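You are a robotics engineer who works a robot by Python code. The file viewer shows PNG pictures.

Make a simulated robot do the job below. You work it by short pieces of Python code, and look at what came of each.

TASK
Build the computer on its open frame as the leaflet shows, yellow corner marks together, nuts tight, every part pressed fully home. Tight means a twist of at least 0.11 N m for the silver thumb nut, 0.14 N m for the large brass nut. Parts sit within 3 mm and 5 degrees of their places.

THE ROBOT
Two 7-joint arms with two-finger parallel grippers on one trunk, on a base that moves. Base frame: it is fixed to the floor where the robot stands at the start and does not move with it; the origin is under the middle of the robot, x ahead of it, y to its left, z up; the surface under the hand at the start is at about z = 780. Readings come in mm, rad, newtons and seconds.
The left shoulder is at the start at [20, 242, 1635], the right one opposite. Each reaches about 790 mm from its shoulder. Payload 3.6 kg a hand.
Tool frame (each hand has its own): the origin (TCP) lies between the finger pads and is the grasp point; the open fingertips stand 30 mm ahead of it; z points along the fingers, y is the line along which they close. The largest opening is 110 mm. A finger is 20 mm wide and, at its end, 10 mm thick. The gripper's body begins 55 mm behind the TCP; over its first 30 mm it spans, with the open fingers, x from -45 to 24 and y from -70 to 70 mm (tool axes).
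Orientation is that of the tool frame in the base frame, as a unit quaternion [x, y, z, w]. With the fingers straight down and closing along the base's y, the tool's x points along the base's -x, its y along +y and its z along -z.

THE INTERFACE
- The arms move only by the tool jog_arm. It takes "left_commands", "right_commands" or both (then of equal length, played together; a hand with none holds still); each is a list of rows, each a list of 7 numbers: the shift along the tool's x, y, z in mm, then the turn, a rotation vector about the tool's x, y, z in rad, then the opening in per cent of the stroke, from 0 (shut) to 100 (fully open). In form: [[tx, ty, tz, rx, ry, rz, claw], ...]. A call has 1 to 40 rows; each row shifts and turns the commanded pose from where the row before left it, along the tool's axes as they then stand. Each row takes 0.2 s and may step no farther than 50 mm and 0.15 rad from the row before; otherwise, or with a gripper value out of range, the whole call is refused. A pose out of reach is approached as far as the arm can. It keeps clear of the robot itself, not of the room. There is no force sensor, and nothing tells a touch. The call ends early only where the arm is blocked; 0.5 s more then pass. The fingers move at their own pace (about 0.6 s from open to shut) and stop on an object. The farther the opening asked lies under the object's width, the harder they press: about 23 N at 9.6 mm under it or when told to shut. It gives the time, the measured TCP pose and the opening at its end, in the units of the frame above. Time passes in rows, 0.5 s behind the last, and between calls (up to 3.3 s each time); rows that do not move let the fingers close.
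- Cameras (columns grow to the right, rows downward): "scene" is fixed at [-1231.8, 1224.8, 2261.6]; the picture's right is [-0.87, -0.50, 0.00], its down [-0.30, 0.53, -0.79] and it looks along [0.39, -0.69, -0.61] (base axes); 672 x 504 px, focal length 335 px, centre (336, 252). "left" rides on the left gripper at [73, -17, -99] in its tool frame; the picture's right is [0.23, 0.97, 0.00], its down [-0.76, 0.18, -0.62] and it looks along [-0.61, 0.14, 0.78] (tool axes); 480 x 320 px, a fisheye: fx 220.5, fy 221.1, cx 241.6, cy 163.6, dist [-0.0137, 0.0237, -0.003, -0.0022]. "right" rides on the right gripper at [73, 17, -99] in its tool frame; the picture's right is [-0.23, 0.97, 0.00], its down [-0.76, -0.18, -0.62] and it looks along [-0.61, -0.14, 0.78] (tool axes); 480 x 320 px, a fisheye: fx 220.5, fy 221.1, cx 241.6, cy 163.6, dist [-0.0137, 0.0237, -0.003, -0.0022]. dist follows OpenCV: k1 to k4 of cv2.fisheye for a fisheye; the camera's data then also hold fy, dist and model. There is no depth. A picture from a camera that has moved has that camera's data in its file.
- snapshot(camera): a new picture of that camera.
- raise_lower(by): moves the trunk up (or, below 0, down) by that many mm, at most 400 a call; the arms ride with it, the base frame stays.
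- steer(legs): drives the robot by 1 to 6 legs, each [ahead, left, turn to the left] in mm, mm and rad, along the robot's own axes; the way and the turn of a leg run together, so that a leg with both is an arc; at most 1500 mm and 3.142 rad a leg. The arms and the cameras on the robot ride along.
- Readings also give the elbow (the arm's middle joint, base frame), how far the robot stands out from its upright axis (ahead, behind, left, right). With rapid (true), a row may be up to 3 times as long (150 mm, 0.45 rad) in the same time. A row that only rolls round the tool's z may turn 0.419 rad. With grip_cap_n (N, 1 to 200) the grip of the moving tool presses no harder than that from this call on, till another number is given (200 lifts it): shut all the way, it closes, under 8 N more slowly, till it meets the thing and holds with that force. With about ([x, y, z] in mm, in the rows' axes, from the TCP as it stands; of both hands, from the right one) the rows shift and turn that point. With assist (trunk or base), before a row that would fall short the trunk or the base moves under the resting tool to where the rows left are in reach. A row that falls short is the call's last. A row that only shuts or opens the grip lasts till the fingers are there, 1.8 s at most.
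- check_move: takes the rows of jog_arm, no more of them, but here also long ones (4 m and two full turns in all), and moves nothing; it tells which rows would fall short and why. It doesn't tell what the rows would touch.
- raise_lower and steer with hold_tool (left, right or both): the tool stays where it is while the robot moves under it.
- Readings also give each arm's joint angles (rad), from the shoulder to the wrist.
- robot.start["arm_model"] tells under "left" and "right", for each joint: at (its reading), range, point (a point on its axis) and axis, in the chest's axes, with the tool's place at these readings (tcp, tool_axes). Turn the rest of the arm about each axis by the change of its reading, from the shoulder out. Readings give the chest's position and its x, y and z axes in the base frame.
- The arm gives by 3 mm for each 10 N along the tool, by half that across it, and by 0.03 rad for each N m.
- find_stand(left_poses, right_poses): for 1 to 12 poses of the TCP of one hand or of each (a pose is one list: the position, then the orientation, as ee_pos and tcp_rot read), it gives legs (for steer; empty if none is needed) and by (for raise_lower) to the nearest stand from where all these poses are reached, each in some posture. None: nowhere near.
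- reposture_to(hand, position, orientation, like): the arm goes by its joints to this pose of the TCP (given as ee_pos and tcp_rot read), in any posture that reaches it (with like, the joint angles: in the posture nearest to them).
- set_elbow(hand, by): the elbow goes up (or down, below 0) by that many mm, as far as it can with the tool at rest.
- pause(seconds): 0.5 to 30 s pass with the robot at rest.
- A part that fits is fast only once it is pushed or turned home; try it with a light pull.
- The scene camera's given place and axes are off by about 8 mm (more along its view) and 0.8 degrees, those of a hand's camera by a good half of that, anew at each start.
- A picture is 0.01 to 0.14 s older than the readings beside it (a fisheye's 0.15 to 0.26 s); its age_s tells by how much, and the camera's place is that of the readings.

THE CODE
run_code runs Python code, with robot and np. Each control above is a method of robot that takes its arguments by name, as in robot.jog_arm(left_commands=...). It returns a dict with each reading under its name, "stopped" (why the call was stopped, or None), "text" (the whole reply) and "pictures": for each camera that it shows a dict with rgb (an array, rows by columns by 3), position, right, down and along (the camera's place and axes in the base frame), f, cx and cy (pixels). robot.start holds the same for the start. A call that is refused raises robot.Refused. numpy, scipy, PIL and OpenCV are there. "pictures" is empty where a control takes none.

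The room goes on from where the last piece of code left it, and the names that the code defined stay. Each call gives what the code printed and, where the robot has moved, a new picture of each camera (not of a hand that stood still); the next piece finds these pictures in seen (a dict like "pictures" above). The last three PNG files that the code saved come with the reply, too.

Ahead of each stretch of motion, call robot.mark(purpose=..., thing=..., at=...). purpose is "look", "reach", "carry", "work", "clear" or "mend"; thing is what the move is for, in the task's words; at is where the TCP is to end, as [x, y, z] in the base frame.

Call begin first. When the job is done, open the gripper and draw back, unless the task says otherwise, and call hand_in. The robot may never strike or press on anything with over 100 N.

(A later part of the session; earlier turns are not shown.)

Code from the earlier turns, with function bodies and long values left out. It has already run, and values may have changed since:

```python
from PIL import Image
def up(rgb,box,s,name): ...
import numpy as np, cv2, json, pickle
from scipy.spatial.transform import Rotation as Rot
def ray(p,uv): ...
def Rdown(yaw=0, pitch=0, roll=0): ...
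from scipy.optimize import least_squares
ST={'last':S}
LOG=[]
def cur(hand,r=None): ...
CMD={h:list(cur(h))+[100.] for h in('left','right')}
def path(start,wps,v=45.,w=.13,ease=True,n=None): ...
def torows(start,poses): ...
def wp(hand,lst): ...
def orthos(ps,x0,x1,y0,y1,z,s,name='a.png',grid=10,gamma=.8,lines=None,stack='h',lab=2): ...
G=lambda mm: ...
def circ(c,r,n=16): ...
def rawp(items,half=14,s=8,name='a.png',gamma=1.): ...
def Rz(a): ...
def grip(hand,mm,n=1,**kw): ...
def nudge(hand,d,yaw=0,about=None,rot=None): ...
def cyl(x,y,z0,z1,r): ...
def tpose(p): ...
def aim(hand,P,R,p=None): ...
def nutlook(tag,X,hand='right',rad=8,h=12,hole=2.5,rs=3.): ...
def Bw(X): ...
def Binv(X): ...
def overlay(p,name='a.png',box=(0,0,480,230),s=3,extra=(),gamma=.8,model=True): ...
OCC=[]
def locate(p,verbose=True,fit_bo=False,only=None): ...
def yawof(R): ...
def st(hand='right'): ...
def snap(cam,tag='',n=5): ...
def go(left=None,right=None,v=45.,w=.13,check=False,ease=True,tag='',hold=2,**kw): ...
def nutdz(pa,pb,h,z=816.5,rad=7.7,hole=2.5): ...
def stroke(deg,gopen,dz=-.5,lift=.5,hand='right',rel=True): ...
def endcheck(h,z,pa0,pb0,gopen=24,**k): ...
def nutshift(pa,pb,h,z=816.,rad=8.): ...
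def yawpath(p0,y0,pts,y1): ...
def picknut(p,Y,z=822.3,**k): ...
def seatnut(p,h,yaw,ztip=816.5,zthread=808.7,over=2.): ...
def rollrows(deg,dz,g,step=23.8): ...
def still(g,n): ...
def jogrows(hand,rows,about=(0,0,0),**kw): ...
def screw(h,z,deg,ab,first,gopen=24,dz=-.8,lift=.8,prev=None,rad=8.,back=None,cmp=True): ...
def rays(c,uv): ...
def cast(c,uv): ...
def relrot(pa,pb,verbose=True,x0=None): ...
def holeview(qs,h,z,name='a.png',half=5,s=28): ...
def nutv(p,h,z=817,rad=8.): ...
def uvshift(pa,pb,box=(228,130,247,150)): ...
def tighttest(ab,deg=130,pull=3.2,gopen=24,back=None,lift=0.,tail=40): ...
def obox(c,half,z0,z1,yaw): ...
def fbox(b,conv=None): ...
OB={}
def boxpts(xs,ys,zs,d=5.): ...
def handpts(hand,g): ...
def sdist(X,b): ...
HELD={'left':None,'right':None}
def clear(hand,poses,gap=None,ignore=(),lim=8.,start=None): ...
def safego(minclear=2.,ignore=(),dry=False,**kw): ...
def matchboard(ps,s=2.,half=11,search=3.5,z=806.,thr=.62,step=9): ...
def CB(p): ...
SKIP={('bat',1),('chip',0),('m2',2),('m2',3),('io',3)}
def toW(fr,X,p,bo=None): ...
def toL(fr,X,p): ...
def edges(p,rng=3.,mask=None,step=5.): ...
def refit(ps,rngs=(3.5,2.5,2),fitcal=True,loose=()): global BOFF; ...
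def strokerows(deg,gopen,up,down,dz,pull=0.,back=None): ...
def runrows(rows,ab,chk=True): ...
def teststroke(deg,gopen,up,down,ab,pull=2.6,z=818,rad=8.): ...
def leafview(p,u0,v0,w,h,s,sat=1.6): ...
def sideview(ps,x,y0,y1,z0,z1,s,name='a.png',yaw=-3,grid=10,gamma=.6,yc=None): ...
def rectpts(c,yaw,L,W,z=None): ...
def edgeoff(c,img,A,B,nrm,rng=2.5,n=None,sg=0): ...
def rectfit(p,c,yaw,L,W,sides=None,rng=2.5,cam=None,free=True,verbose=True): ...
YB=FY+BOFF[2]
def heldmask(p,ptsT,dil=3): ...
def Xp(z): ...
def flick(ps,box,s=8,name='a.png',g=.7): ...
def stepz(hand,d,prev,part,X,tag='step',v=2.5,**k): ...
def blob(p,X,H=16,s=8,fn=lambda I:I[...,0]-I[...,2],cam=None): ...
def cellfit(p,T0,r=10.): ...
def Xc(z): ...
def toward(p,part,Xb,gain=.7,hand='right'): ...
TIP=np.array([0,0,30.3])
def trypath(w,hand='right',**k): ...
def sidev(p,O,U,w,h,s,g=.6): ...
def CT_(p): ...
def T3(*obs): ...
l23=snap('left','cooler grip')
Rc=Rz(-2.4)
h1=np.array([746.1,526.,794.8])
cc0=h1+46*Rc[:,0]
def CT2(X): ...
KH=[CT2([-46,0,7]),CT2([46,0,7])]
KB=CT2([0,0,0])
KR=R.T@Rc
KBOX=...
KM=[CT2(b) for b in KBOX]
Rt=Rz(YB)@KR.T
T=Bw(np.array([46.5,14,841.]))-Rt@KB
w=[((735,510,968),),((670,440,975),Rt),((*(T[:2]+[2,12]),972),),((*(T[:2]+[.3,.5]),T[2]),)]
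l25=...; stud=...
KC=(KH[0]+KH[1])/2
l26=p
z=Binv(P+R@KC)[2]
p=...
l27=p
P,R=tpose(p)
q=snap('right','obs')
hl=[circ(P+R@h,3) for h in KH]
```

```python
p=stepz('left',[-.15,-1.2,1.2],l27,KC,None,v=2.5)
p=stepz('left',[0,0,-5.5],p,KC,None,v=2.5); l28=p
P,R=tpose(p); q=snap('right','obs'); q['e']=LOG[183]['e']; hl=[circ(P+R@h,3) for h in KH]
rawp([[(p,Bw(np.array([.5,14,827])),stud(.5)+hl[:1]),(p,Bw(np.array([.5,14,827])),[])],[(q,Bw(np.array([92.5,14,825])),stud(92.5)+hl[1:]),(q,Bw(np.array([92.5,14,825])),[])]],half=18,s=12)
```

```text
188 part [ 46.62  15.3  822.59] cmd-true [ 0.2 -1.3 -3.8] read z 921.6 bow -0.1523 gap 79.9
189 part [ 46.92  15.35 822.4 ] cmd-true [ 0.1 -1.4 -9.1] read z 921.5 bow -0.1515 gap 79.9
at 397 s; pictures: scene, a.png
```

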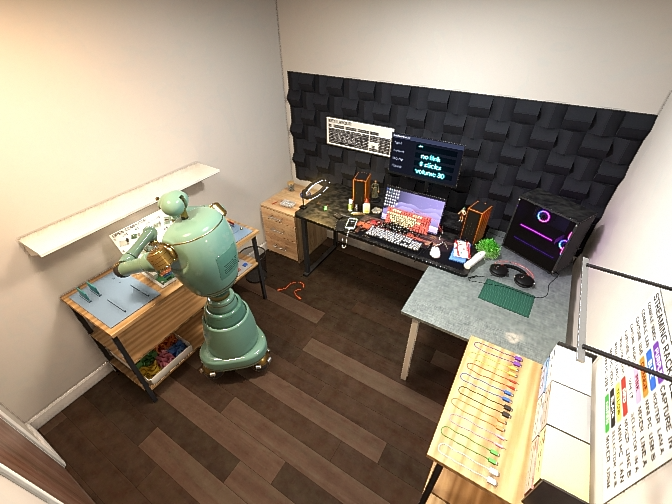

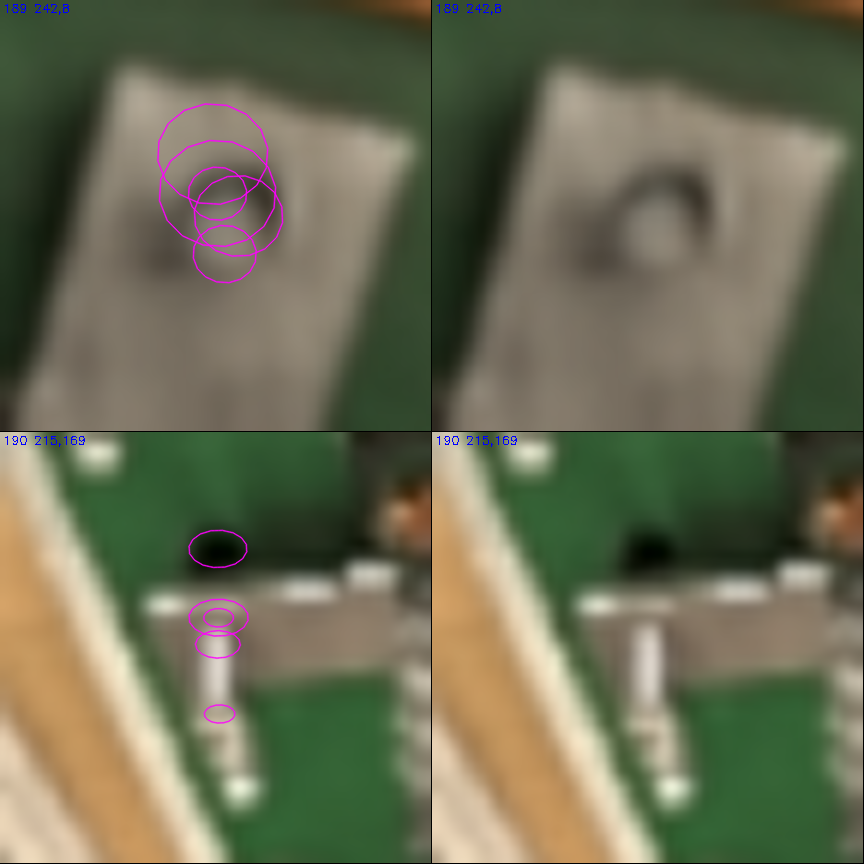

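```python
q=LOG[133]; ct=CT_(q)
for uv in ((77,256),(87,229),(405,185),(421,235),(240,209),(250,256)):
    d=ray(ct,uv); X=ct['position']+d*((-24-ct['position'][0])/d[0]); print(uv,X.round(1))
def cb(b): return fbox([46.7+b[0],46.7+b[1],14.7+b[2],14.7+b[3],815.3+b[4],815.3+b[5]],Bw)
OB['fins']=cb([-17,17,-40,40,28,110.5]); OB['pipes']=cb([-12,12,-30,30,110,114]); OB['railL']=cb([-35,17,39,48,17,67]); OB['railR']=cb([-35,17,-48,-39,17,67]); OB['cbar']=cb([-54,54,-10,10,4,7]); OB['cbase']=cb([-20,20,-32,32,0,28])
NA,NBp=Bw(np.array([.55,14.1,0])),Bw(np.array([92.55,14.1,0]))
def cone(N,a0,phi,th,ztip,s=0.):
    R=Rdown(a0+phi,-th); o=Rz(a0+phi)[:,0]; return np.array([N[0],N[1],ztip])+s*o-R@TIP,R
def mind(hand,P,R,g,ignore=()):
    res=(99,)
    for part,X in handpts(hand,g).items():
        W=X@R.T+P
        for n,b in OB.items():
            if n in ignore or np.linalg.norm(b['c']-P)>np.linalg.norm(b['h'])+260: continue
            d=sdist(W,b).min()
            if d<res[0]: res=(round(float(d),1),part,n)
    return res
for nm_,N,a0 in(('A',NA,YB+180),('B',NBp,YB)):
    for th in(25,30,35,40,45):
        zt=824+10*np.sin(np.radians(th))
        print(nm_,th,[(ph,mind('right',*cone(N,a0,ph,th,zt),24,ignore=('stud_a','stud_b','cbar','ssd1','m2','board','cpu'))) for ph in(-60,-50,-40,40,50,60)])
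```

```text
(77, 256) [-24.  -53.2  71.8]
(87, 229) [-24.  -54.6  59.3]
(405, 185) [-24.   58.6  59.1]
(421, 235) [-24.   54.4  76.5]
(240, 209) [-24.    7.3  56. ]
(250, 256) [-24.    9.9  71.7]
A 25 [(-60, (-3.2, 'body', 'fins')), (-50, (2.4, 'finger', 'cbase')), (-40, (4.2, 'finger', 'cbase')), (40, (4.2, 'finger', 'cbase')), (50, (2.3, 'finger', 'railR')), (60, (-2.0, 'body', 'fins'))]
A 30 [(-60, (-0.9, 'finger', 'railL')), (-50, (2.7, 'finger', 'cbase')), (-40, (4.5, 'finger', 'cbase')), (40, (4.5, 'finger', 'cbase')), (50, (2.2, 'finger', 'railR')), (60, (-1.4, 'finger', 'railR'))]
A 35 [(-60, (-0.9, 'finger', 'railL')), (-50, (3.0, 'finger', 'railL')), (-40, (4.9, 'finger', 'cbase')), (40, (4.9, 'finger', 'cbase')), (50, (2.2, 'finger', 'railR')), (60, (-1.3, 'finger', 'railR'))]
A 40 [(-60, (-0.7, 'finger', 'railL')), (-50, (3.0, 'finger', 'railL')), (-40, (5.3, 'finger', 'cbase')), (40, (5.3, 'finger', 'cbase')), (50, (2.2, 'finger', 'railR')), (60, (-1.5, 'finger', 'railR'))]
A 45 [(-60, (-0.6, 'finger', 'railL')), (-50, (3.0, 'finger', 'railL')), (-40, (5.8, 'finger', 'cbase')), (40, (5.6, 'finger', 'railR')), (50, (2.3, 'finger', 'railR')), (60, (-0.8, 'finger', 'railR'))]
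B 25 [(-60, (-2.0, 'body', 'fins')), (-50, (2.1, 'finger', 'cbase')), (-40, (3.9, 'finger', 'cbase')), (40, (3.9, 'finger', 'cbase')), (50, (2.1, 'finger', 'cbase')), (60, (-3.2, 'body', 'fins'))]
B 30 [(-60, (1.3, 'finger', 'cbase')), (-50, (2.4, 'finger', 'cbase')), (-40, (4.2, 'finger', 'cbase')), (40, (4.2, 'finger', 'cbase')), (50, (2.4, 'finger', 'cbase')), (60, (1.2, 'finger', 'cbase'))]
B 35 [(-60, (1.5, 'finger', 'cbase')), (-50, (2.7, 'finger', 'cbase')), (-40, (4.6, 'finger', 'cbase')), (40, (3.8, 'body', 'leaflet')), (50, (2.7, 'finger', 'cbase')), (60, (1.5, 'finger', 'cbase'))]
B 40 [(-60, (1.8, 'finger', 'cbase')), (-50, (3.1, 'finger', 'cbase')), (-40, (-2.5, 'body', 'leaflet')), (40, (-10.8, 'body', 'leaflet')), (50, (-1.4, 'body', 'leaflet')), (60, (1.8, 'finger', 'cbase'))]
B 45 [(-60, (2.1, 'finger', 'cbase')), (-50, (-2.9, 'body', 'leaflet')), (-40, (-14.6, 'body', 'leaflet')), (40, (-14.8, 'body', 'leaflet')), (50, (-15.0, 'body', 'leaflet')), (60, (-2.0, 'body', 'leaflet'))]
at 397 s; pictures: none, as the robot has not moved
```

```python
OB['cbase']=cb([-20,20,-18,18,0,8]); OB['cpipe']=cb([-12,12,-33,33,0,28])
_hp0=handpts
def handpts(hand,g):
    o=_hp0(hand,g); w=max(60,min(70,g/2+22)); o['body']=np.vstack([boxpts((-45,24),(-w,w),(-85,-55),8),boxpts((-50,50),(-65,65),(-190,-85),12)]); return o
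def pose7(P,R): return [float(x) for x in P]+[float(x) for x in Rot.from_matrix(R).as_quat()]
for nm_,N,a0 in(('A',NA,YB+180),('B',NBp,YB)):
    for th in(25,30):
        zt=824+10*np.sin(np.radians(th))
        print(nm_,th,[(ph,mind('right',*cone(N,a0,ph,th,zt),25,ignore=('stud_a','stud_b','cbar','ssd1','m2','board','cpu'))) for ph in(-60,-50,-45,45,50,60)])
        for h in('right','left'):
            r=robot.find_stand(**{h+'_poses':[pose7(*cone(N,a0,ph,th,zt)) for ph in(-50,-25,0,25,50)]}); print('   ',h,r['text'][:200])
```

```text
A 25 [(-60, (-2.2, 'body', 'fins')), (-50, (2.5, 'finger', 'railL')), (-45, (4.4, 'finger', 'railL')), (45, (3.6, 'finger', 'railR')), (50, (1.8, 'finger', 'railR')), (60, (-1.9, 'body', 'fins'))]
    right legs: [[0.0, 75.0, 0.0]]
by: 100.0
    left legs: []
by: 0.0
A 30 [(-60, (-1.4, 'finger', 'railL')), (-50, (2.5, 'finger', 'railL')), (-45, (4.4, 'finger', 'railL')), (45, (3.5, 'finger', 'railR')), (50, (1.7, 'finger', 'railR')), (60, (-1.8, 'finger', 'railR'))]
    right legs: [[0.0, 75.0, 0.0]]
by: 100.0
    left legs: []
by: 0.0
B 25 [(-60, (-2.0, 'body', 'fins')), (-50, (4.4, 'body', 'fins')), (-45, (6.9, 'finger', 'fins')), (45, (6.7, 'body', 'fins')), (50, (3.8, 'body', 'fins')), (60, (-2.2, 'body', 'fins'))]
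    right legs: [[0.0, 150.0, 0.0]]
by: -100.0
    left legs: [[0.0, 75.0, 0.0], [0.0, 0.0, -0.524]]
by: -100.0
B 30 [(-60, (2.3, 'body', 'fins')), (-50, (6.4, 'finger', 'fins')), (-45, (8.4, 'finger', 'fins')), (45, (8.3, 'finger', 'fins')), (50, (6.3, 'finger', 'fins')), (60, (1.6, 'body', 'fins'))]
    right legs: [[0.0, 75.0, 0.0], [0.0, 0.0, 0.262]]
by: -100.0
    left legs: [[-75.0, -75.0, 0.0], [0.0, 0.0, -0.524]]
by: -100.0
at 397 s; pictures: scene
```

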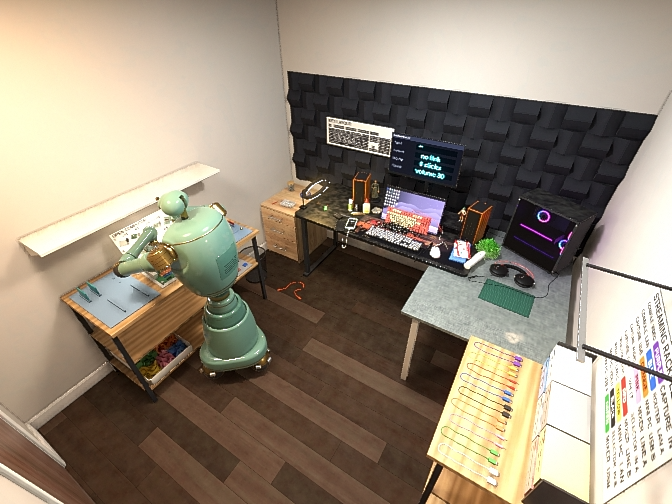

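```python
AM=robot.start['arm_model']
for h in('right',):
    for k,v in AM[h].items(): print(k,v)
def fk(h,q):
    m=AM[h]; R=np.eye(3); t=np.zeros(3); pts=[];axs=[]
    for i in range(7):
        a=np.array(m['axis'][i],float); a/=np.linalg.norm(a); p=np.array(m['point'][i],float)
        pts.append(R@p+t); axs.append(R@a); Ri=Rot.from_rotvec(a*(q[i]-m['at'][i])).as_matrix()
        t=R@(p-Ri@p)+t; R=R@Ri
    return R@np.array(m['tcp'],float)+t,R@np.array(m['tool_axes'],float).T,np.array(pts),np.array(axs)
def chest(r=None):
    r=r or ST['last']; M=np.array(r['chest axes'],float).T; U_,_,V_=np.linalg.svd(M); return np.array(r['chest position'],float),U_@V_
for h in('left','right'):
    P,R,pts,axs=fk(h,ST['last'][h+'_joint angles']); c0,Rc_=chest(); print(h,c0+Rc_@P,cur(h)[0],np.degrees(Rot.from_matrix(Rc_@R@cur(h)[1].T).magnitude())); print((pts@Rc_.T+c0).round())
```

```text
at [0.06894, -0.01292, -0.10699, 1.53222, 0.63338, -1.95617, 0.74613]
range [[-1.15192, 2.96706], [-0.40143, 2.56563], [-2.56563, 2.56563], [0.03491, 2.51327], [-2.86234, 2.86234], [-2.86234, 2.86234], [-3.00197, 3.00197]]
point [[19.5, -173.6, 0.3], [19.5, -241.7, 0.3], [26.0, -240.4, -93.1], [70.0, -234.5, -308.9], [162.5, -224.4, -335.1], [357.1, -203.4, -328.9], [357.1, -203.4, -383.9]]
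axis [[0.0, -1.0, 0.0], [-0.9976, 0.0, -0.0692], [0.0692, 0.013, -0.9975], [0.1074, -0.9942, -0.0055], [0.9937, 0.1072, 0.0316], [0.5878, -0.6358, -0.5002], [0.0, 0.0, -1.0]]
slides [False, False, False, False, False, False, False]
tcp [357.1, -203.4, -518.9]
tool_axes [[-1.0, -0.0001, 0.0], [-0.0001, 1.0, 0.0], [0.0, 0.0, -1.0]]
left [622.09  304.36  921.692] [621.5 303.3 921.5] 0.11627513151195838
[[ 224.  430. 1179.]
 [ 212.  497. 1179.]
 [ 291.  529. 1139.]
 [ 486.  576. 1050.]
 [ 535.  493. 1061.]
 [ 581.  309. 1107.]
 [ 593.  307. 1053.]]
right [599.501 118.826 954.316] [600.  119.3 952.1] 0.2410791996707079
[[ 283.   88. 1179.]
 [ 295.   21. 1179.]
 [ 352.  -39. 1135.]
 [ 506. -160. 1036.]
 [ 554.  -81. 1064.]
 [ 597.   93. 1143.]
 [ 598.  100. 1088.]]
at 397 s; pictures: none, as the robot has not moved
```

```python
RNG={h:np.array(AM[h]['range']) for h in('left','right')}
def chest_at(x,y,hd,dz=0.):
    c0,Rc_=chest(); bx,by,bh=ST['last']['robot x, y, heading']; Rr=Rz(np.degrees(hd-bh)); return np.array([x,y,0])+Rr@(c0-[bx,by,0])+[0,0,dz],Rr@Rc_
def ik(h,P,R,ch,q0,wq=.02,qn=None):
    c0,Rc_=ch; Pc=(P-c0)@Rc_; Rl=Rc_.T@R; qn=q0 if qn is None else qn
    def f(q):
        p,r,_,_=fk(h,q); return np.r_[(p-Pc)/100,Rot.from_matrix(r@Rl.T).as_rotvec(),wq*(q-qn)[:4]]
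    lo,hi=RNG[h][:,0]+.04,RNG[h][:,1]-.04
    s=least_squares(f,np.clip(q0,lo+1e-3,hi-1e-3),bounds=(lo,hi),xtol=1e-5,ftol=1e-6); e=f(s.x); return s.x,np.linalg.norm(e[:3])*100,np.degrees(np.linalg.norm(e[3:6]))
def armclear(h,q,ch,rad=48):
    c0,Rc_=ch; _,_,pts,_=fk(h,q); W=pts@Rc_.T+c0; seg=np.vstack([np.linspace(W[3],W[4],5),np.linspace(W[4],W[5],10),np.linspace(W[5],W[6],3)]); res=(999,'')
    for n in('fins','pipes','psu','leaflet','table','io'):
        d=sdist(seg,OB[n]).min()-rad
        if d<res[0]: res=(round(float(d)),n)
    return res,W[3].round()
def study(h,N,a0,th,ch,phs=(-50,-25,0,25,50),q0=None):
    q=np.array(ST['last'][h+'_joint angles'] if q0 is None else q0,float); out=[]; zt=824+10*np.sin(np.radians(th))
    best=None
    for q7 in(q[6],q[6]+2.5,q[6]-2.5):
        qq=q.copy(); qq[6]=np.clip(q7,-2.9,2.9); s=ik(h,*cone(N,a0,0,th,zt),ch,qq,.005)
        if best is None or s[1]+s[2]<best[1]+best[2]: best=s
    for ph in phs:
        s=ik(h,*cone(N,a0,ph,th,zt),ch,best[0],.005); out.append((ph,round(s[1],1),round(s[2],1),s[0].round(2),armclear(h,s[0],ch)))
    return out
ch0=chest()
for nm_,N,a0,h in(('A',NA,YB+180,'right'),('A',NA,YB+180,'left'),('B',NBp,YB,'right'),('B',NBp,YB,'left')):
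    for th in(28,):
        print(nm_,h,th)
        for o in study(h,N,a0,th,ch0): print('   ',o)
```

```text
A right 28
    (-50, np.float64(0.0), np.float64(0.0), array([ 1.22, -0.04, -1.57,  1.58,  2.13, -2.82,  0.84]), ((47, 'fins'), array([ 556.,  108., 1029.])))
    (-25, np.float64(0.0), np.float64(0.0), array([ 1.11,  0.04, -1.52,  1.78,  1.87, -2.82,  0.41]), ((59, 'psu'), array([ 546.,   80., 1001.])))
    (0, np.float64(0.0), np.float64(0.0), array([ 0.77,  0.11, -1.26,  1.96,  1.34, -2.74, -0.4 ]), ((31, 'psu'), array([483.,  47., 930.])))
    (25, np.float64(0.0), np.float64(0.0), array([ 0.75,  0.25, -1.23,  2.1 ,  1.06, -2.3 , -1.13]), ((31, 'psu'), array([483.,   2., 930.])))
    (50, np.float64(0.0), np.float64(0.0), array([ 0.75,  0.38, -1.18,  2.15,  1.04, -1.95, -1.75]), ((35, 'psu'), array([487., -39., 939.])))
A left 28
    (-50, np.float64(0.0), np.float64(0.0), array([ 1.12,  0.53, -1.46,  2.06,  1.25, -1.38, -2.39]), ((47, 'fins'), array([ 422.,  668., 1021.])))
    (-25, np.float64(0.0), np.float64(0.0), array([ 1.09,  0.45, -1.5 ,  2.12,  1.09, -1.65, -1.73]), ((63, 'fins'), array([ 428.,  646., 1007.])))
    (0, np.float64(0.0), np.float64(0.0), array([ 1.07,  0.31, -1.52,  2.09,  1.13, -2.01, -1.1 ]), ((69, 'fins'), array([441., 607., 995.])))
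    (25, np.float64(0.0), np.float64(0.0), array([ 1.07,  0.17, -1.53,  1.98,  1.36, -2.39, -0.46]), ((63, 'fins'), array([454., 563., 991.])))
    (50, np.float64(0.0), np.float64(0.0), array([ 1.09,  0.04, -1.52,  1.8 ,  1.73, -2.74,  0.2 ]), ((47, 'fins'), array([465., 524., 996.])))
B right 28
    (-50, np.float64(0.0), np.float64(0.0), array([ 0.99,  0.31, -0.92,  1.4 ,  1.88, -1.9 ,  2.6 ]), ((47, 'fins'), array([543., -10., 990.])))
    (-25, np.float64(0.0), np.float64(0.0), array([ 1.08,  0.17, -0.92,  1.15,  2.04, -2.17,  2.27]), ((48, 'leaflet'), array([ 557.,   35., 1008.])))
    (0, np.float64(0.0), np.float64(0.0), array([ 1.17,  0.02, -0.94,  0.89,  2.11, -2.43,  1.96]), ((40, 'leaflet'), array([ 562.,   86., 1029.])))
    (25, np.float64(0.0), np.float64(0.0), array([ 1.23, -0.13, -0.95,  0.68,  2.08, -2.61,  1.63]), ((44, 'leaflet'), array([ 557.,  133., 1049.])))
    (50, np.float64(0.0), np.float64(0.0), array([ 1.23, -0.23, -0.97,  0.63,  1.98, -2.75,  1.33]), ((46, 'fins'), array([ 546.,  160., 1053.])))
B left 28
    (-50, np.float64(3.7), np.float64(4.0), array([ 1.4 , -0.36, -1.57,  0.6 ,  2.02, -2.26,  0.63]), ((40, 'fins'), array([ 499.,  408., 1090.])))
    (-25, np.float64(5.0), np.float64(5.3), array([ 1.42, -0.36, -1.57,  0.46,  2.17, -2.2 ,  0.9 ]), ((53, 'fins'), array([ 501.,  408., 1096.])))
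    (0, np.float64(3.4), np.float64(3.6), array([ 1.43, -0.36, -1.57,  0.31,  2.32, -2.15,  1.16]), ((50, 'leaflet'), array([ 501.,  408., 1098.])))
    (25, np.float64(0.0), np.float64(0.0), array([ 1.43, -0.24, -1.56,  0.43,  2.44, -2.07,  1.52]), ((44, 'leaflet'), array([ 509.,  445., 1093.])))
    (50, np.float64(0.0), np.float64(0.0), array([ 1.42,  0.03, -1.57,  0.88,  2.36, -1.74,  1.92]), ((47, 'fins'), array([ 509.,  530., 1086.])))
at 397 s; pictures: none, as the robot has not moved
```

```python
TH=28.; ZT=824+10*np.sin(np.radians(TH))
def chk(w,hand='right',v=140,wv=.4):
    r=robot.check_move(**{hand+'_commands':torows(CMD[hand],path(CMD[hand],wp(hand,w),v,wv,False))[:40]}); print(r['text'][:420])
def upz(a,dz): return (a[0]+[0,0,dz],a[1])
NAm=np.array([486.,-321.,0])
pickA=[((570,-40,940),),upz(cone(NAm,95,0,TH,794.5),60),cone(NAm,95,0,TH,794.5),upz(cone(NAm,95,0,TH,794.5),60)]
print('pick A'); chk(pickA)
toA=[((575,-20,945),Rdown(130,-TH)),((560,180,945),Rdown(180,-TH)),upz(cone(NA,YB+180,10,TH,ZT),40),cone(NA,YB+180,10,TH,ZT)]
for lo in(-45,-30,-15):
    print('A',lo); chk(pickA+toA+[cone(NA,YB+180,ph,TH,ZT) for ph in (45,20,0,lo,0,20,45)])
toB=[((700,150,960),Rdown(20,-TH)),upz(cone(NBp,YB,-20,TH,ZT),60),cone(NBp,YB,-20,TH,ZT)]
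for hi in(48,30,10):
    print('B',hi); chk(toB+[cone(NBp,YB,ph,TH,ZT) for ph in (-48,-20,0,hi,0,-20,-48)])
```

```text
pick A
every row is in reach
A -45
right hand would fall short: row 9, 10, 11, 12, 13, 14, 15, 16, 17, 18, 19, 20, 21, 22, 23, 24, 25, 26, 27 (row 9: joint 4 at its end (1 is at the shoulder); short by 35.0 mm and 0.07 rad; the last pose is in reach with the trunk moved by 50.0 mm; with assist the robot looks for a place from which the rows are in reach)
A -30
right hand would fall short: row 9, 10, 11, 12, 13, 14, 15, 16, 17, 18, 19, 20, 21, 22, 23, 24, 25, 26, 27 (row 9: joint 4 at its end (1 is at the shoulder); short by 35.0 mm and 0.07 rad; the last pose is in reach with the trunk moved by 50.0 mm; with assist the robot looks for a place from which the rows are in reach)
A -15
right hand would fall short: row 9, 10, 11, 12, 13, 14, 15, 16, 17, 18, 19, 20, 21, 22, 23, 24, 25 (row 9: joint 4 at its end (1 is at the shoulder); short by 35.0 mm and 0.07 rad; the last pose is in reach with the trunk moved by 50.0 mm; with assist the robot looks for a place from which the rows are in reach)
B 48
every row is in reach
B 30
every row is in reach
B 10
every row is in reach
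at 397 s; pictures: scene
```

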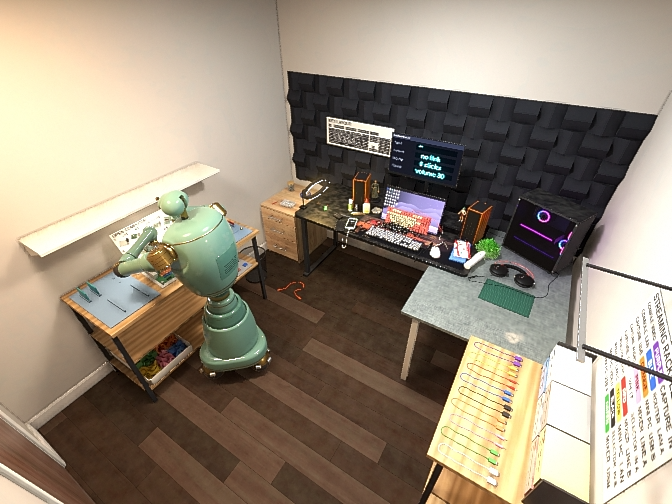

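```python
toA=[((640,-120,935),Rdown(110,-TH)),((650,110,950),Rdown(140,-TH)),((580,225,950),Rdown(185,-TH)),upz(cone(NA,YB+180,20,TH,ZT),45),cone(NA,YB+180,20,TH,ZT)]
for lo in(-45,-30,-15):
    print('A',lo); chk(pickA+toA+[cone(NA,YB+180,ph,TH,ZT) for ph in (45,20,0,lo,0,20,45)])
```

```text
A -45
right hand would fall short: row 14, 15, 16, 17, 18, 19, 20, 21, 22, 23, 24, 25, 26, 27 (row 14: the arm would meet the other arm; short by 53.0 mm and 0.07 rad; the last pose is in reach with the trunk moved by 50.0 mm; with assist the robot looks for a place from which the rows are in reach)
A -30
right hand would fall short: row 14, 15, 16, 17, 18, 19, 20, 21, 22, 23, 24, 25, 26, 27 (row 14: the arm would meet the other arm; short by 53.0 mm and 0.07 rad; the last pose is in reach with the trunk moved by 50.0 mm; with assist the robot looks for a place from which the rows are in reach)
A -15
right hand would fall short: row 14, 15, 16, 17, 18, 19, 20, 21, 22, 23, 24, 25 (row 14: the arm would meet the other arm; short by 53.0 mm and 0.07 rad; the last pose is in reach with the trunk moved by 50.0 mm; with assist the robot looks for a place from which the rows are in reach)
at 397 s; pictures: scene
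```

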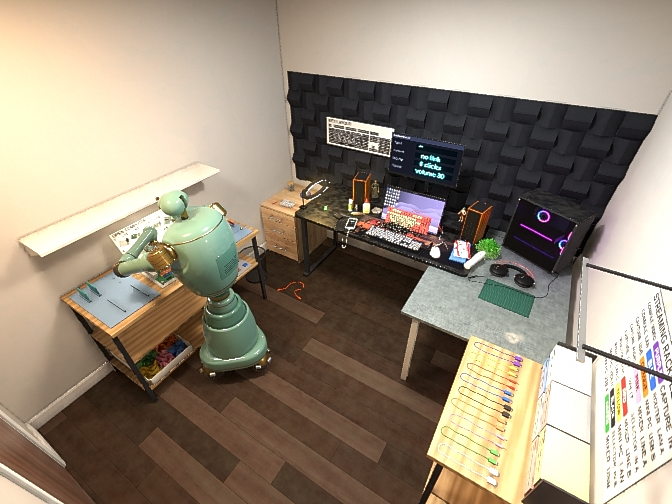

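```python
robot.mark(purpose='clear',thing='cooler',at=[622.,304.,985.])
go(left=[nudge('left',[0,.9,6.])],v=5,ease=False,hold=0); grip('left',103,n=2); HELD['left']=None
Pl=CMD['left'][0]
go(left=[(Pl+[-2,0,20],),(Pl+[-8,0,58],)],v=22,ease=False,hold=0)
robot.mark(purpose='reach',thing='brass nut',at=[480.,-307.,821.])
wl=[((600,420,985),),((600,650,945),Rdown(-3,12),G(60))]
wr=[((585,-40,942),Rdown(90,-5),G(32)),((510,-260,900),Rdown(95,-22)),upz(cone(NAm,95,0,TH,794.5),36)]
if safego(left=wl,right=wr,minclear=7.9):
    st(); p_a,Ya=nutlook('brassA hover',(486,-321,799.8),rad=10,h=12,rs=5)
```

```text
left clearance <8: none of 11 rows
right clearance <8: none of 14 rows
every row is in reach
right [ 486.5 -306.7  858.4] yaw 95.2 c-m [-1.7 -0.1 -1.1] [ 0.11 -0.33 -0.01] gap 32.7 q7 -0.372 bow -0.1534 None
nut [ 483.9 -319.7  799.8] tool [-15.921   2.918  57.538] P [ 485.967 -306.52   858.063]
at 403 s; pictures: scene, right, left, a.png
```

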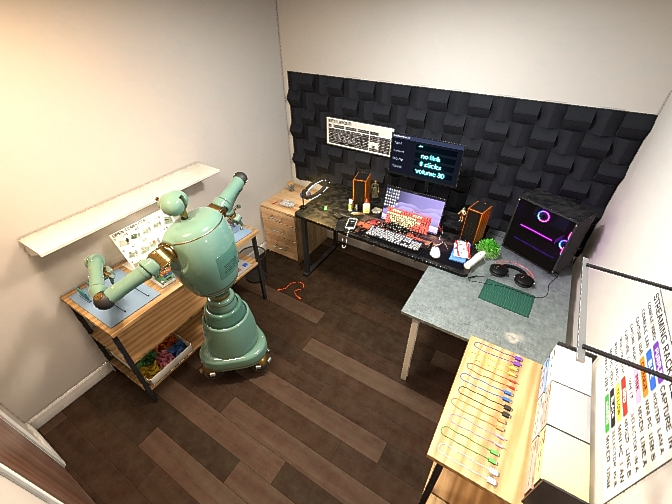

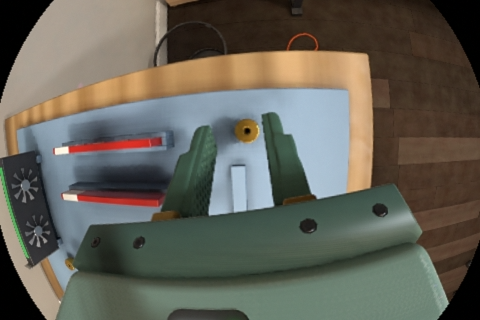

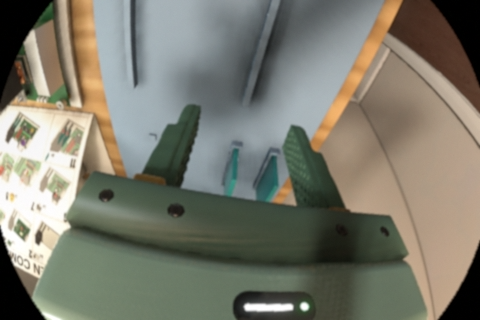

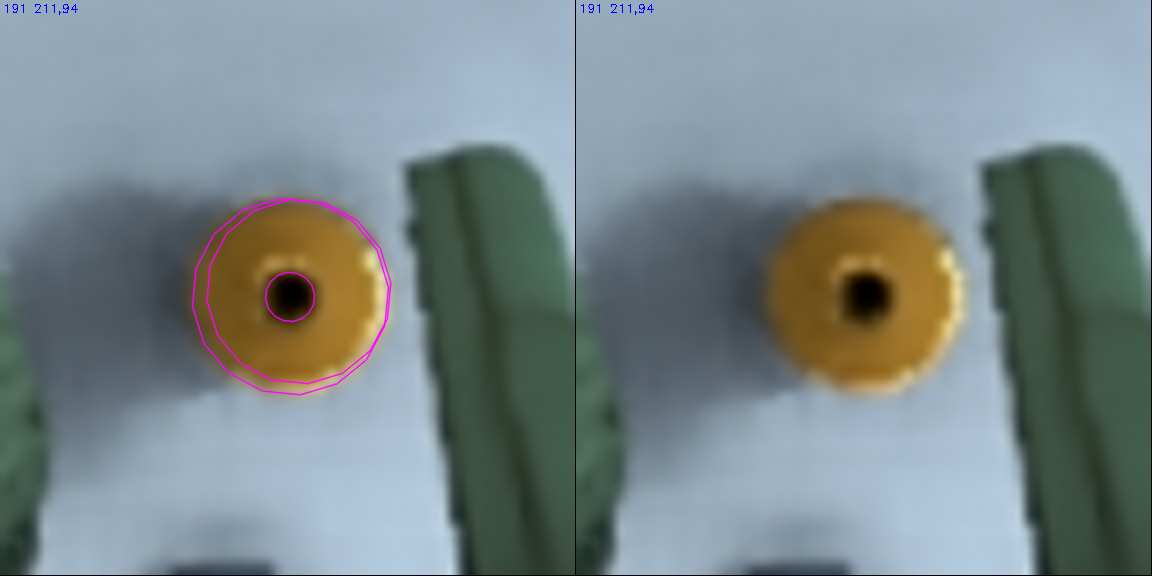

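```python
NAm=np.array([*Ya[:2],0])
pickA=[cone(NAm,95,0,TH,794.5),upz(cone(NAm,95,0,TH,794.5),60)]
toA=[((640,-120,935),Rdown(110,-TH)),((650,110,950),Rdown(140,-TH)),((580,225,950),Rdown(185,-TH)),upz(cone(NA,YB+180,20,TH,ZT),45),cone(NA,YB+180,20,TH,ZT)]
for lo in(-45,-30,-15):
    print('A',lo); chk(pickA+toA+[cone(NA,YB+180,ph,TH,ZT) for ph in (45,20,0,lo,0,20,45)])
```

```text
A -45
every row is in reach
A -30
every row is in reach
A -15
every row is in reach
at 403 s; pictures: scene
```

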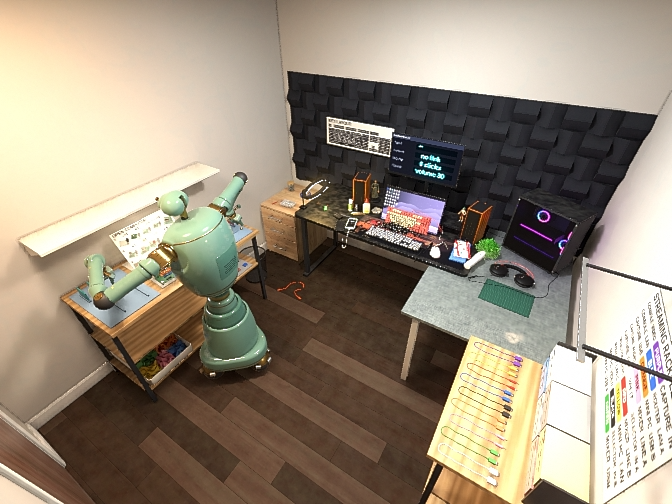

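```python
a=aim('right',*cone(NAm,95,0,TH,794.6),p_a)
go(right=[(a[0]+[0,0,9],a[1],G(30)),(a[0],)],v=10); st()
p,Y=nutlook('brassA low',Ya,rad=10,h=12); P,R=tpose(p); tip=P+R@TIP; print(tip,Y-tip)
d=Y-tip; d[2]=0
if np.linalg.norm(d)>.8: go(right=[nudge('right',d*.8)],v=4,ease=False,hold=0)
grip('right',0,n=3); st()
p_ag,Y=nutlook('brassA grip',Y,rad=10,h=12); P,R=tpose(p_ag); print(P+R@TIP)
BT=(Y-P)@R; BAX=R.T@np.array([0,0,1.]); BB=BT-12*BAX; print(BT,BB)
```

```text
right [ 481.6 -306.2  822.1] yaw 95.0 c-m [-0.1  0.4 -1.6] [-0.15 -0.21 -0.02] gap 30.2 q7 -0.305 bow -0.1534 None
nut [ 483.9 -320.   799.8] tool [ 2.417 -1.474 25.921] P [ 481.172 -305.937  821.588]
[ 482.428 -320.036  794.798] [1.472 0.036 5.002]
right [ 483.2 -306.9  821.7] yaw 95.0 c-m [-0.6  1.1 -1.2] [-0.15 -0.21 -0.02] gap 19.0 q7 -0.312 bow -0.1534 None
nut [ 484.4 -320.6  799.8] tool [ 2.067 -0.191 25.732] P [ 482.979 -306.812  821.578]
[ 484.239 -320.925  794.795]
[ 2.067 -0.191 25.732] [-3.545 -0.185 36.339]
at 406 s; pictures: scene, right, a.png
```

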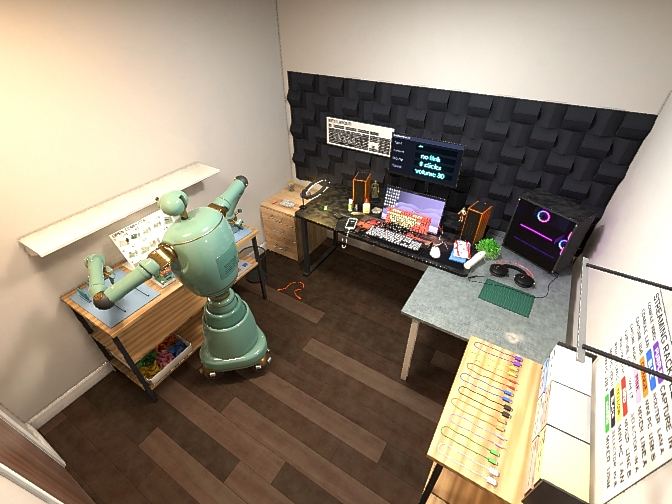

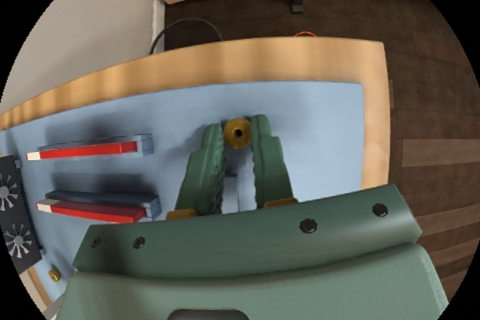

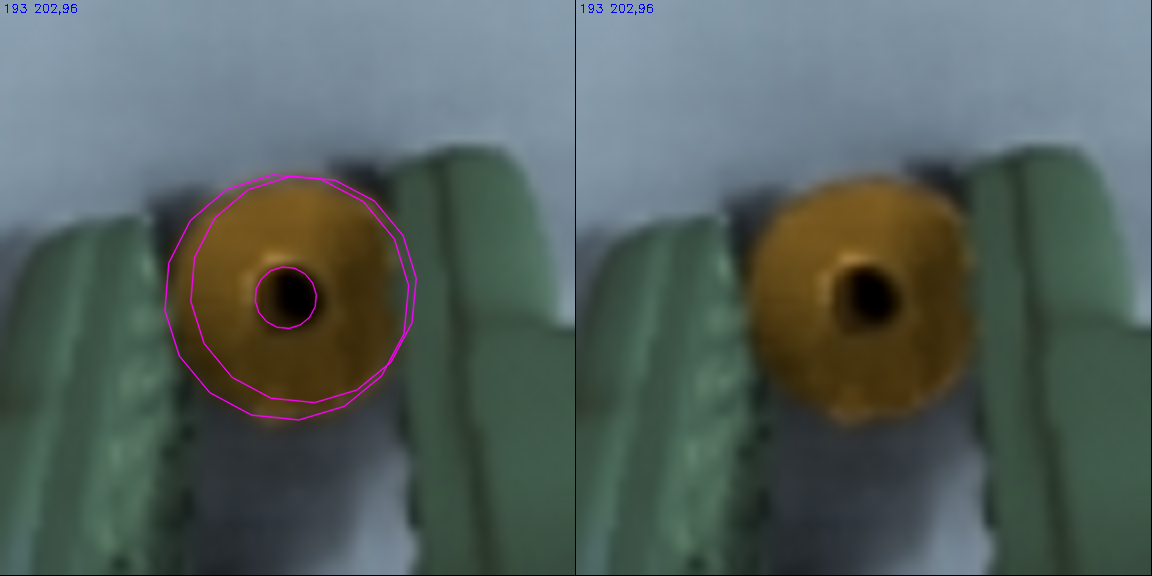

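```python
BT[1]=BB[1]=0.; OB.pop('brassA',None)
HELD['right']=np.array([BT+BAX*(-h)+ (R.T@[10*np.cos(t),10*np.sin(t),0]) for h in(0,6,12) for t in np.linspace(0,6.28,12)])
OCC.append(('B',[11,64,-34,63,815,928,191])); OCC.append(('B',[-8,101,4,25,815,836,191])); SKIP.add('cpu')
def nutpose(N,a0,phi,zb,th=TH):
    R=Rdown(a0+phi,-th); return np.array([N[0],N[1],zb])-R@BB,R
off=np.array([-1.5,.8,-1])
e_=nutpose(NA+off,YB+180,25,842)
w=[upz(CMD['right'],50),((560,-230,915),Rdown(100,-TH)),((640,-100,940),Rdown(115,-TH)),((645,110,958),Rdown(145,-TH)),((565,215,950),Rdown(190,-TH)),(e_[0]+[-8,-6,45],e_[1]),upz(e_,16),e_]
robot.mark(purpose='carry',thing='brass nut',at=[float(x) for x in nutpose(NA,YB+180,25,826)[0]])
if safego(right=w,minclear=5,ignore=('stud_a','table')):
    st(); p=snap('right','brassA over'); p['mask']=heldmask(p,HELD['right']); locate(p); P,R=tpose(p); print(Binv(P+R@BB),np.degrees(np.cross(R@BAX,[0,0,1])))
    overlay(p,box=(60,0,420,230),s=4,extra=stud(.55)+[Bw(rectpts((46.7,14.7,925.8),0,34,80))]); p_ao=p
```

```text
right clearance <8: none of 27 rows
every row is in reach
right [565.7 303.1 878.5] yaw -161.6 c-m [-4.1  2.5 -2.8] [-0.22 -0.13 -0.  ] gap 19.0 q7 -0.909 bow -0.1525 None
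loc 194 n 93 med 0.15 e [ 0.33 -0.35 -0.15] [ 0.11 -0.03 -0.07] sd [0.29 0.17 0.19]
[  2.029  11.758 844.296] [-0.3  -0.12  0.  ]
at 412 s; pictures: scene, right, a.png
```

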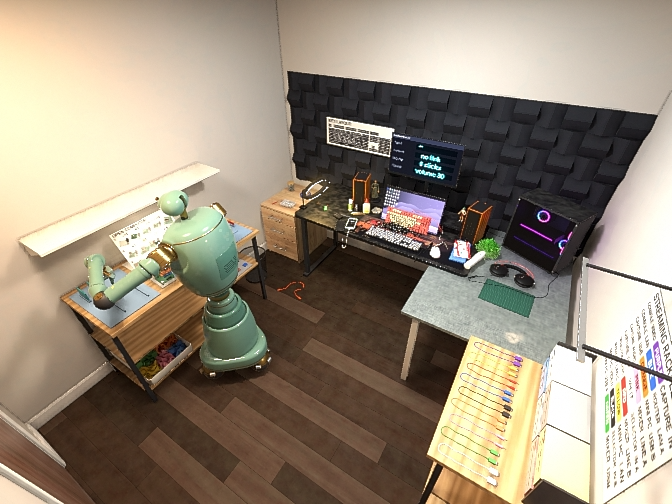

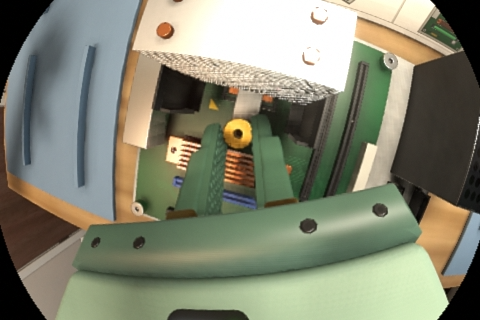

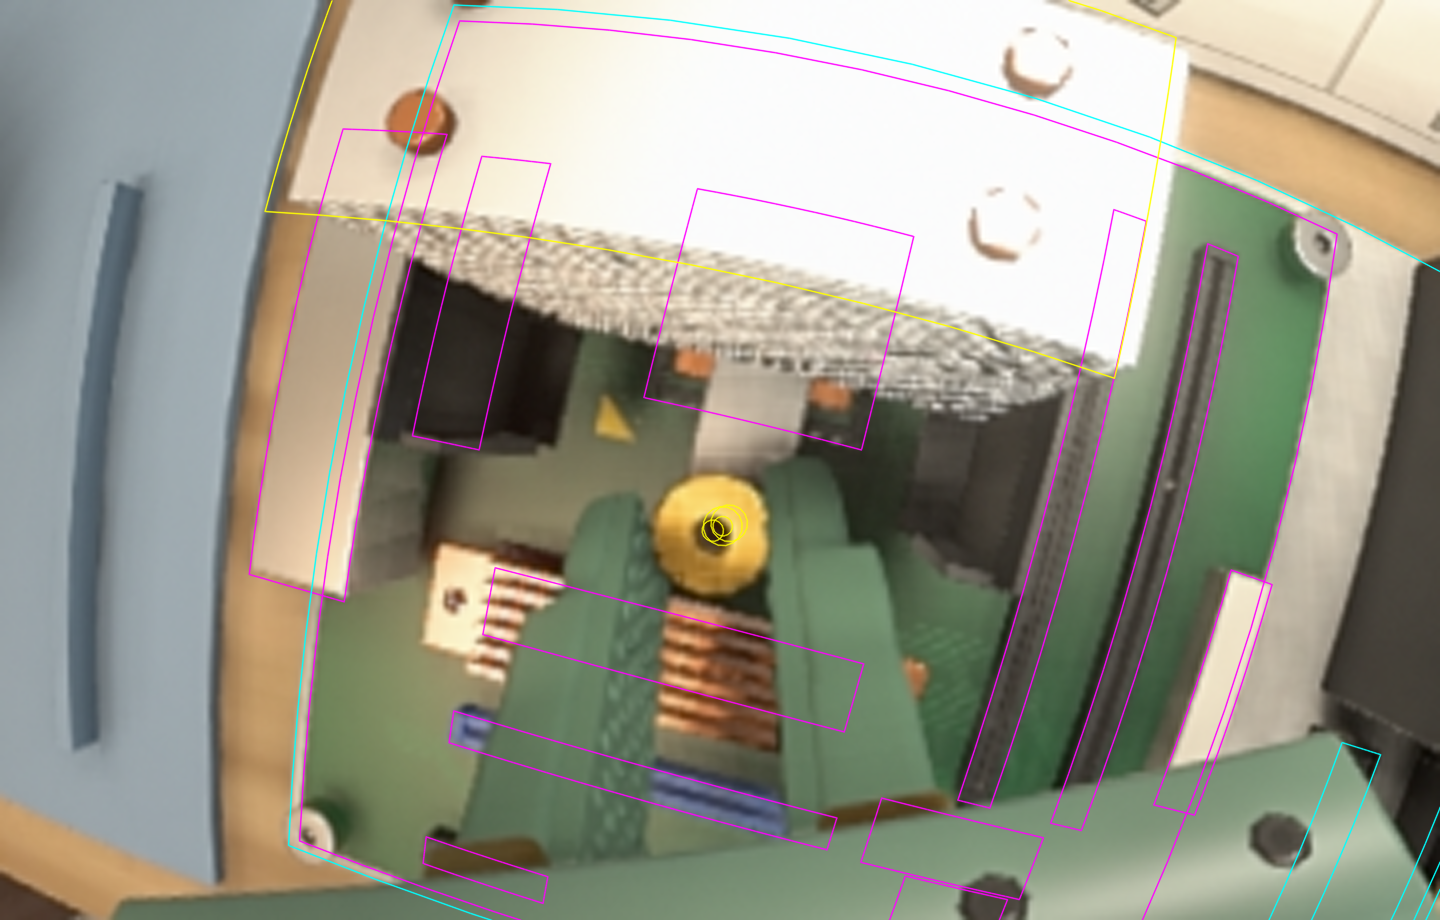

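```python
p=stepz('right',toward(p_ao,BB,(.55,14.1,837),gain=.8),p_ao,BB,None,v=4); p_al=p
def nutview(ps,name='a.png',s=11): flick(ps,(208,103,268,163),s,name,.7)
nutview([p_ao,p])
```

```text
195 part [  1.08  14.2  839.58] cmd-true [-3.1  2.9 -4.9] read z 872.2 bow -0.1525 gap 19.0
at 413 s; pictures: scene, right, a.png
```

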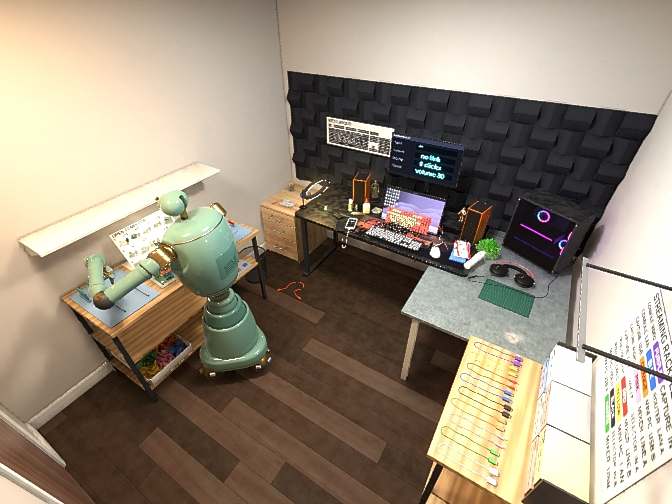

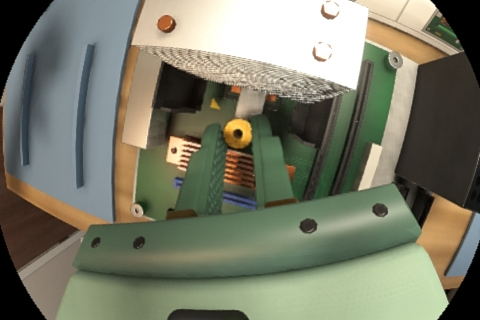

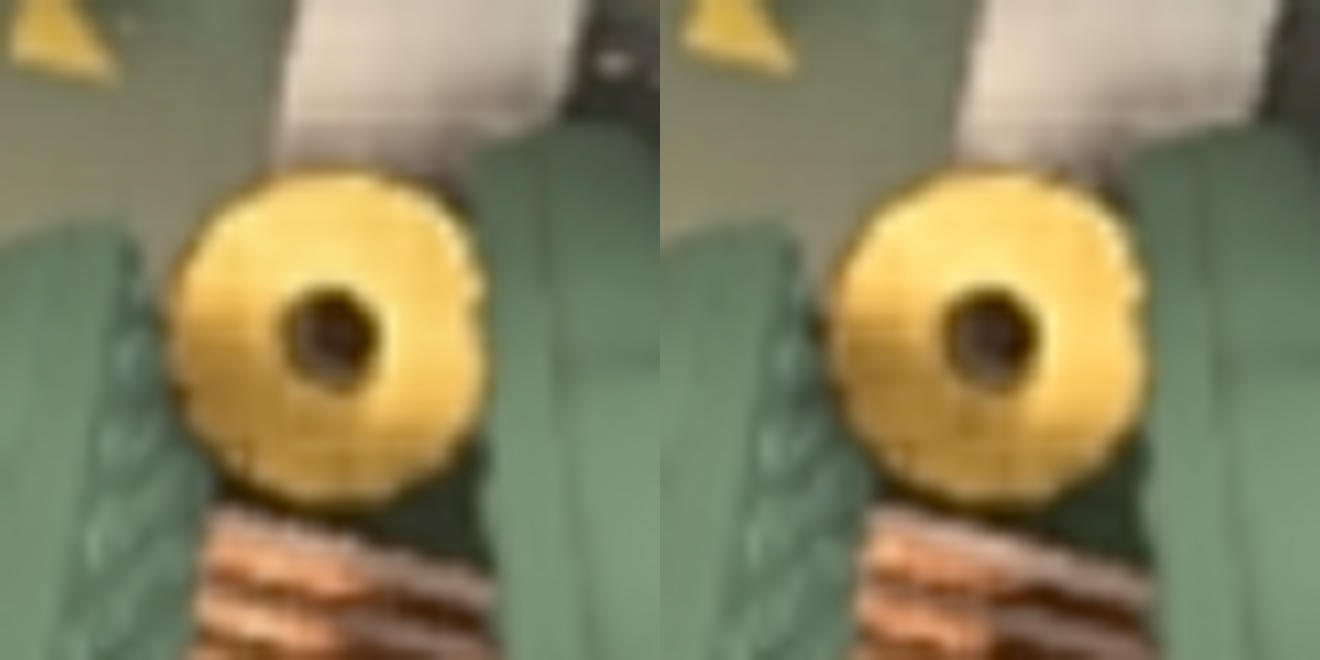

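```python
go(right=[nudge('right',[-.35,0,-2])],v=3,ease=False,hold=0)
p=stepz('right',[0,0,-6],p_al,BB,None,v=3); pa=p; z=Binv(tpose(p)[0]+tpose(p)[1]@BB)[2]
if z<833:
    p=stepz('right',[0,0,-3.5],p,BB,None,v=2.5); pb=p
    p=stepz('right',[0,0,-3],p,BB,None,v=2.5)
    nutview([pa,pb,p],s=9)
p_as=p
```

```text
196 part [  0.36  14.47 830.21] cmd-true [-2.8  2.5 -3.5] read z 863.2 bow -0.1526 gap 19.0
197 part [  0.48  14.13 826.41] cmd-true [-2.8  2.8 -3.2] read z 861.1 bow -0.1526 gap 19.0
198 part [  0.48  14.14 826.4 ] cmd-true [-2.6  2.9 -6.1] read z 861.0 bow -0.1519 gap 18.4
at 416 s; pictures: scene, right, a.png
```

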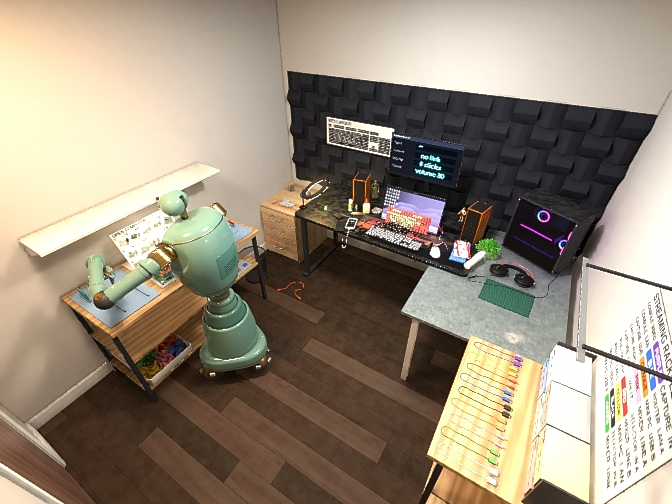

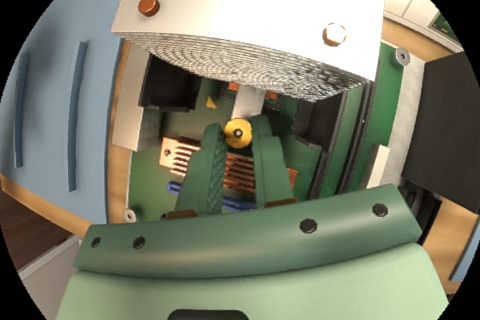

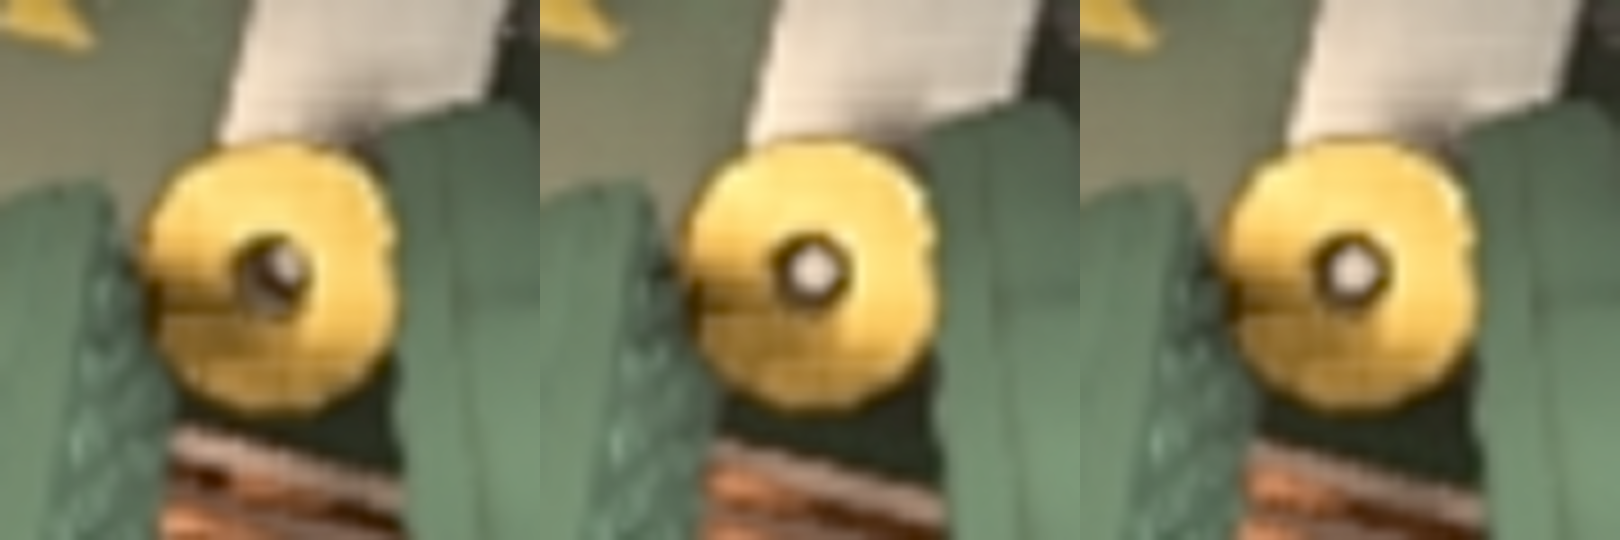

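```python
ims=[orthos([CB(p_as)],-10,70,-50,80,z,6,name=None,grid=5,gamma=.55,lab=2) for z in (881,833)]+[orthos([CB(p_ao)],-10,70,-50,80,z,6,name=None,grid=5,gamma=.55,lab=2) for z in (881,925.5)]
Image.fromarray(np.vstack([np.hstack(ims[:2]),np.hstack(ims[2:])])).save('a.png'); print(CB(p_as)['position'],CB(p_ao)['position'])
```

```text
[ 12.05   -1.528 980.04 ] [ 14.724  -4.003 997.84 ]
at 416 s; pictures: a.png
```

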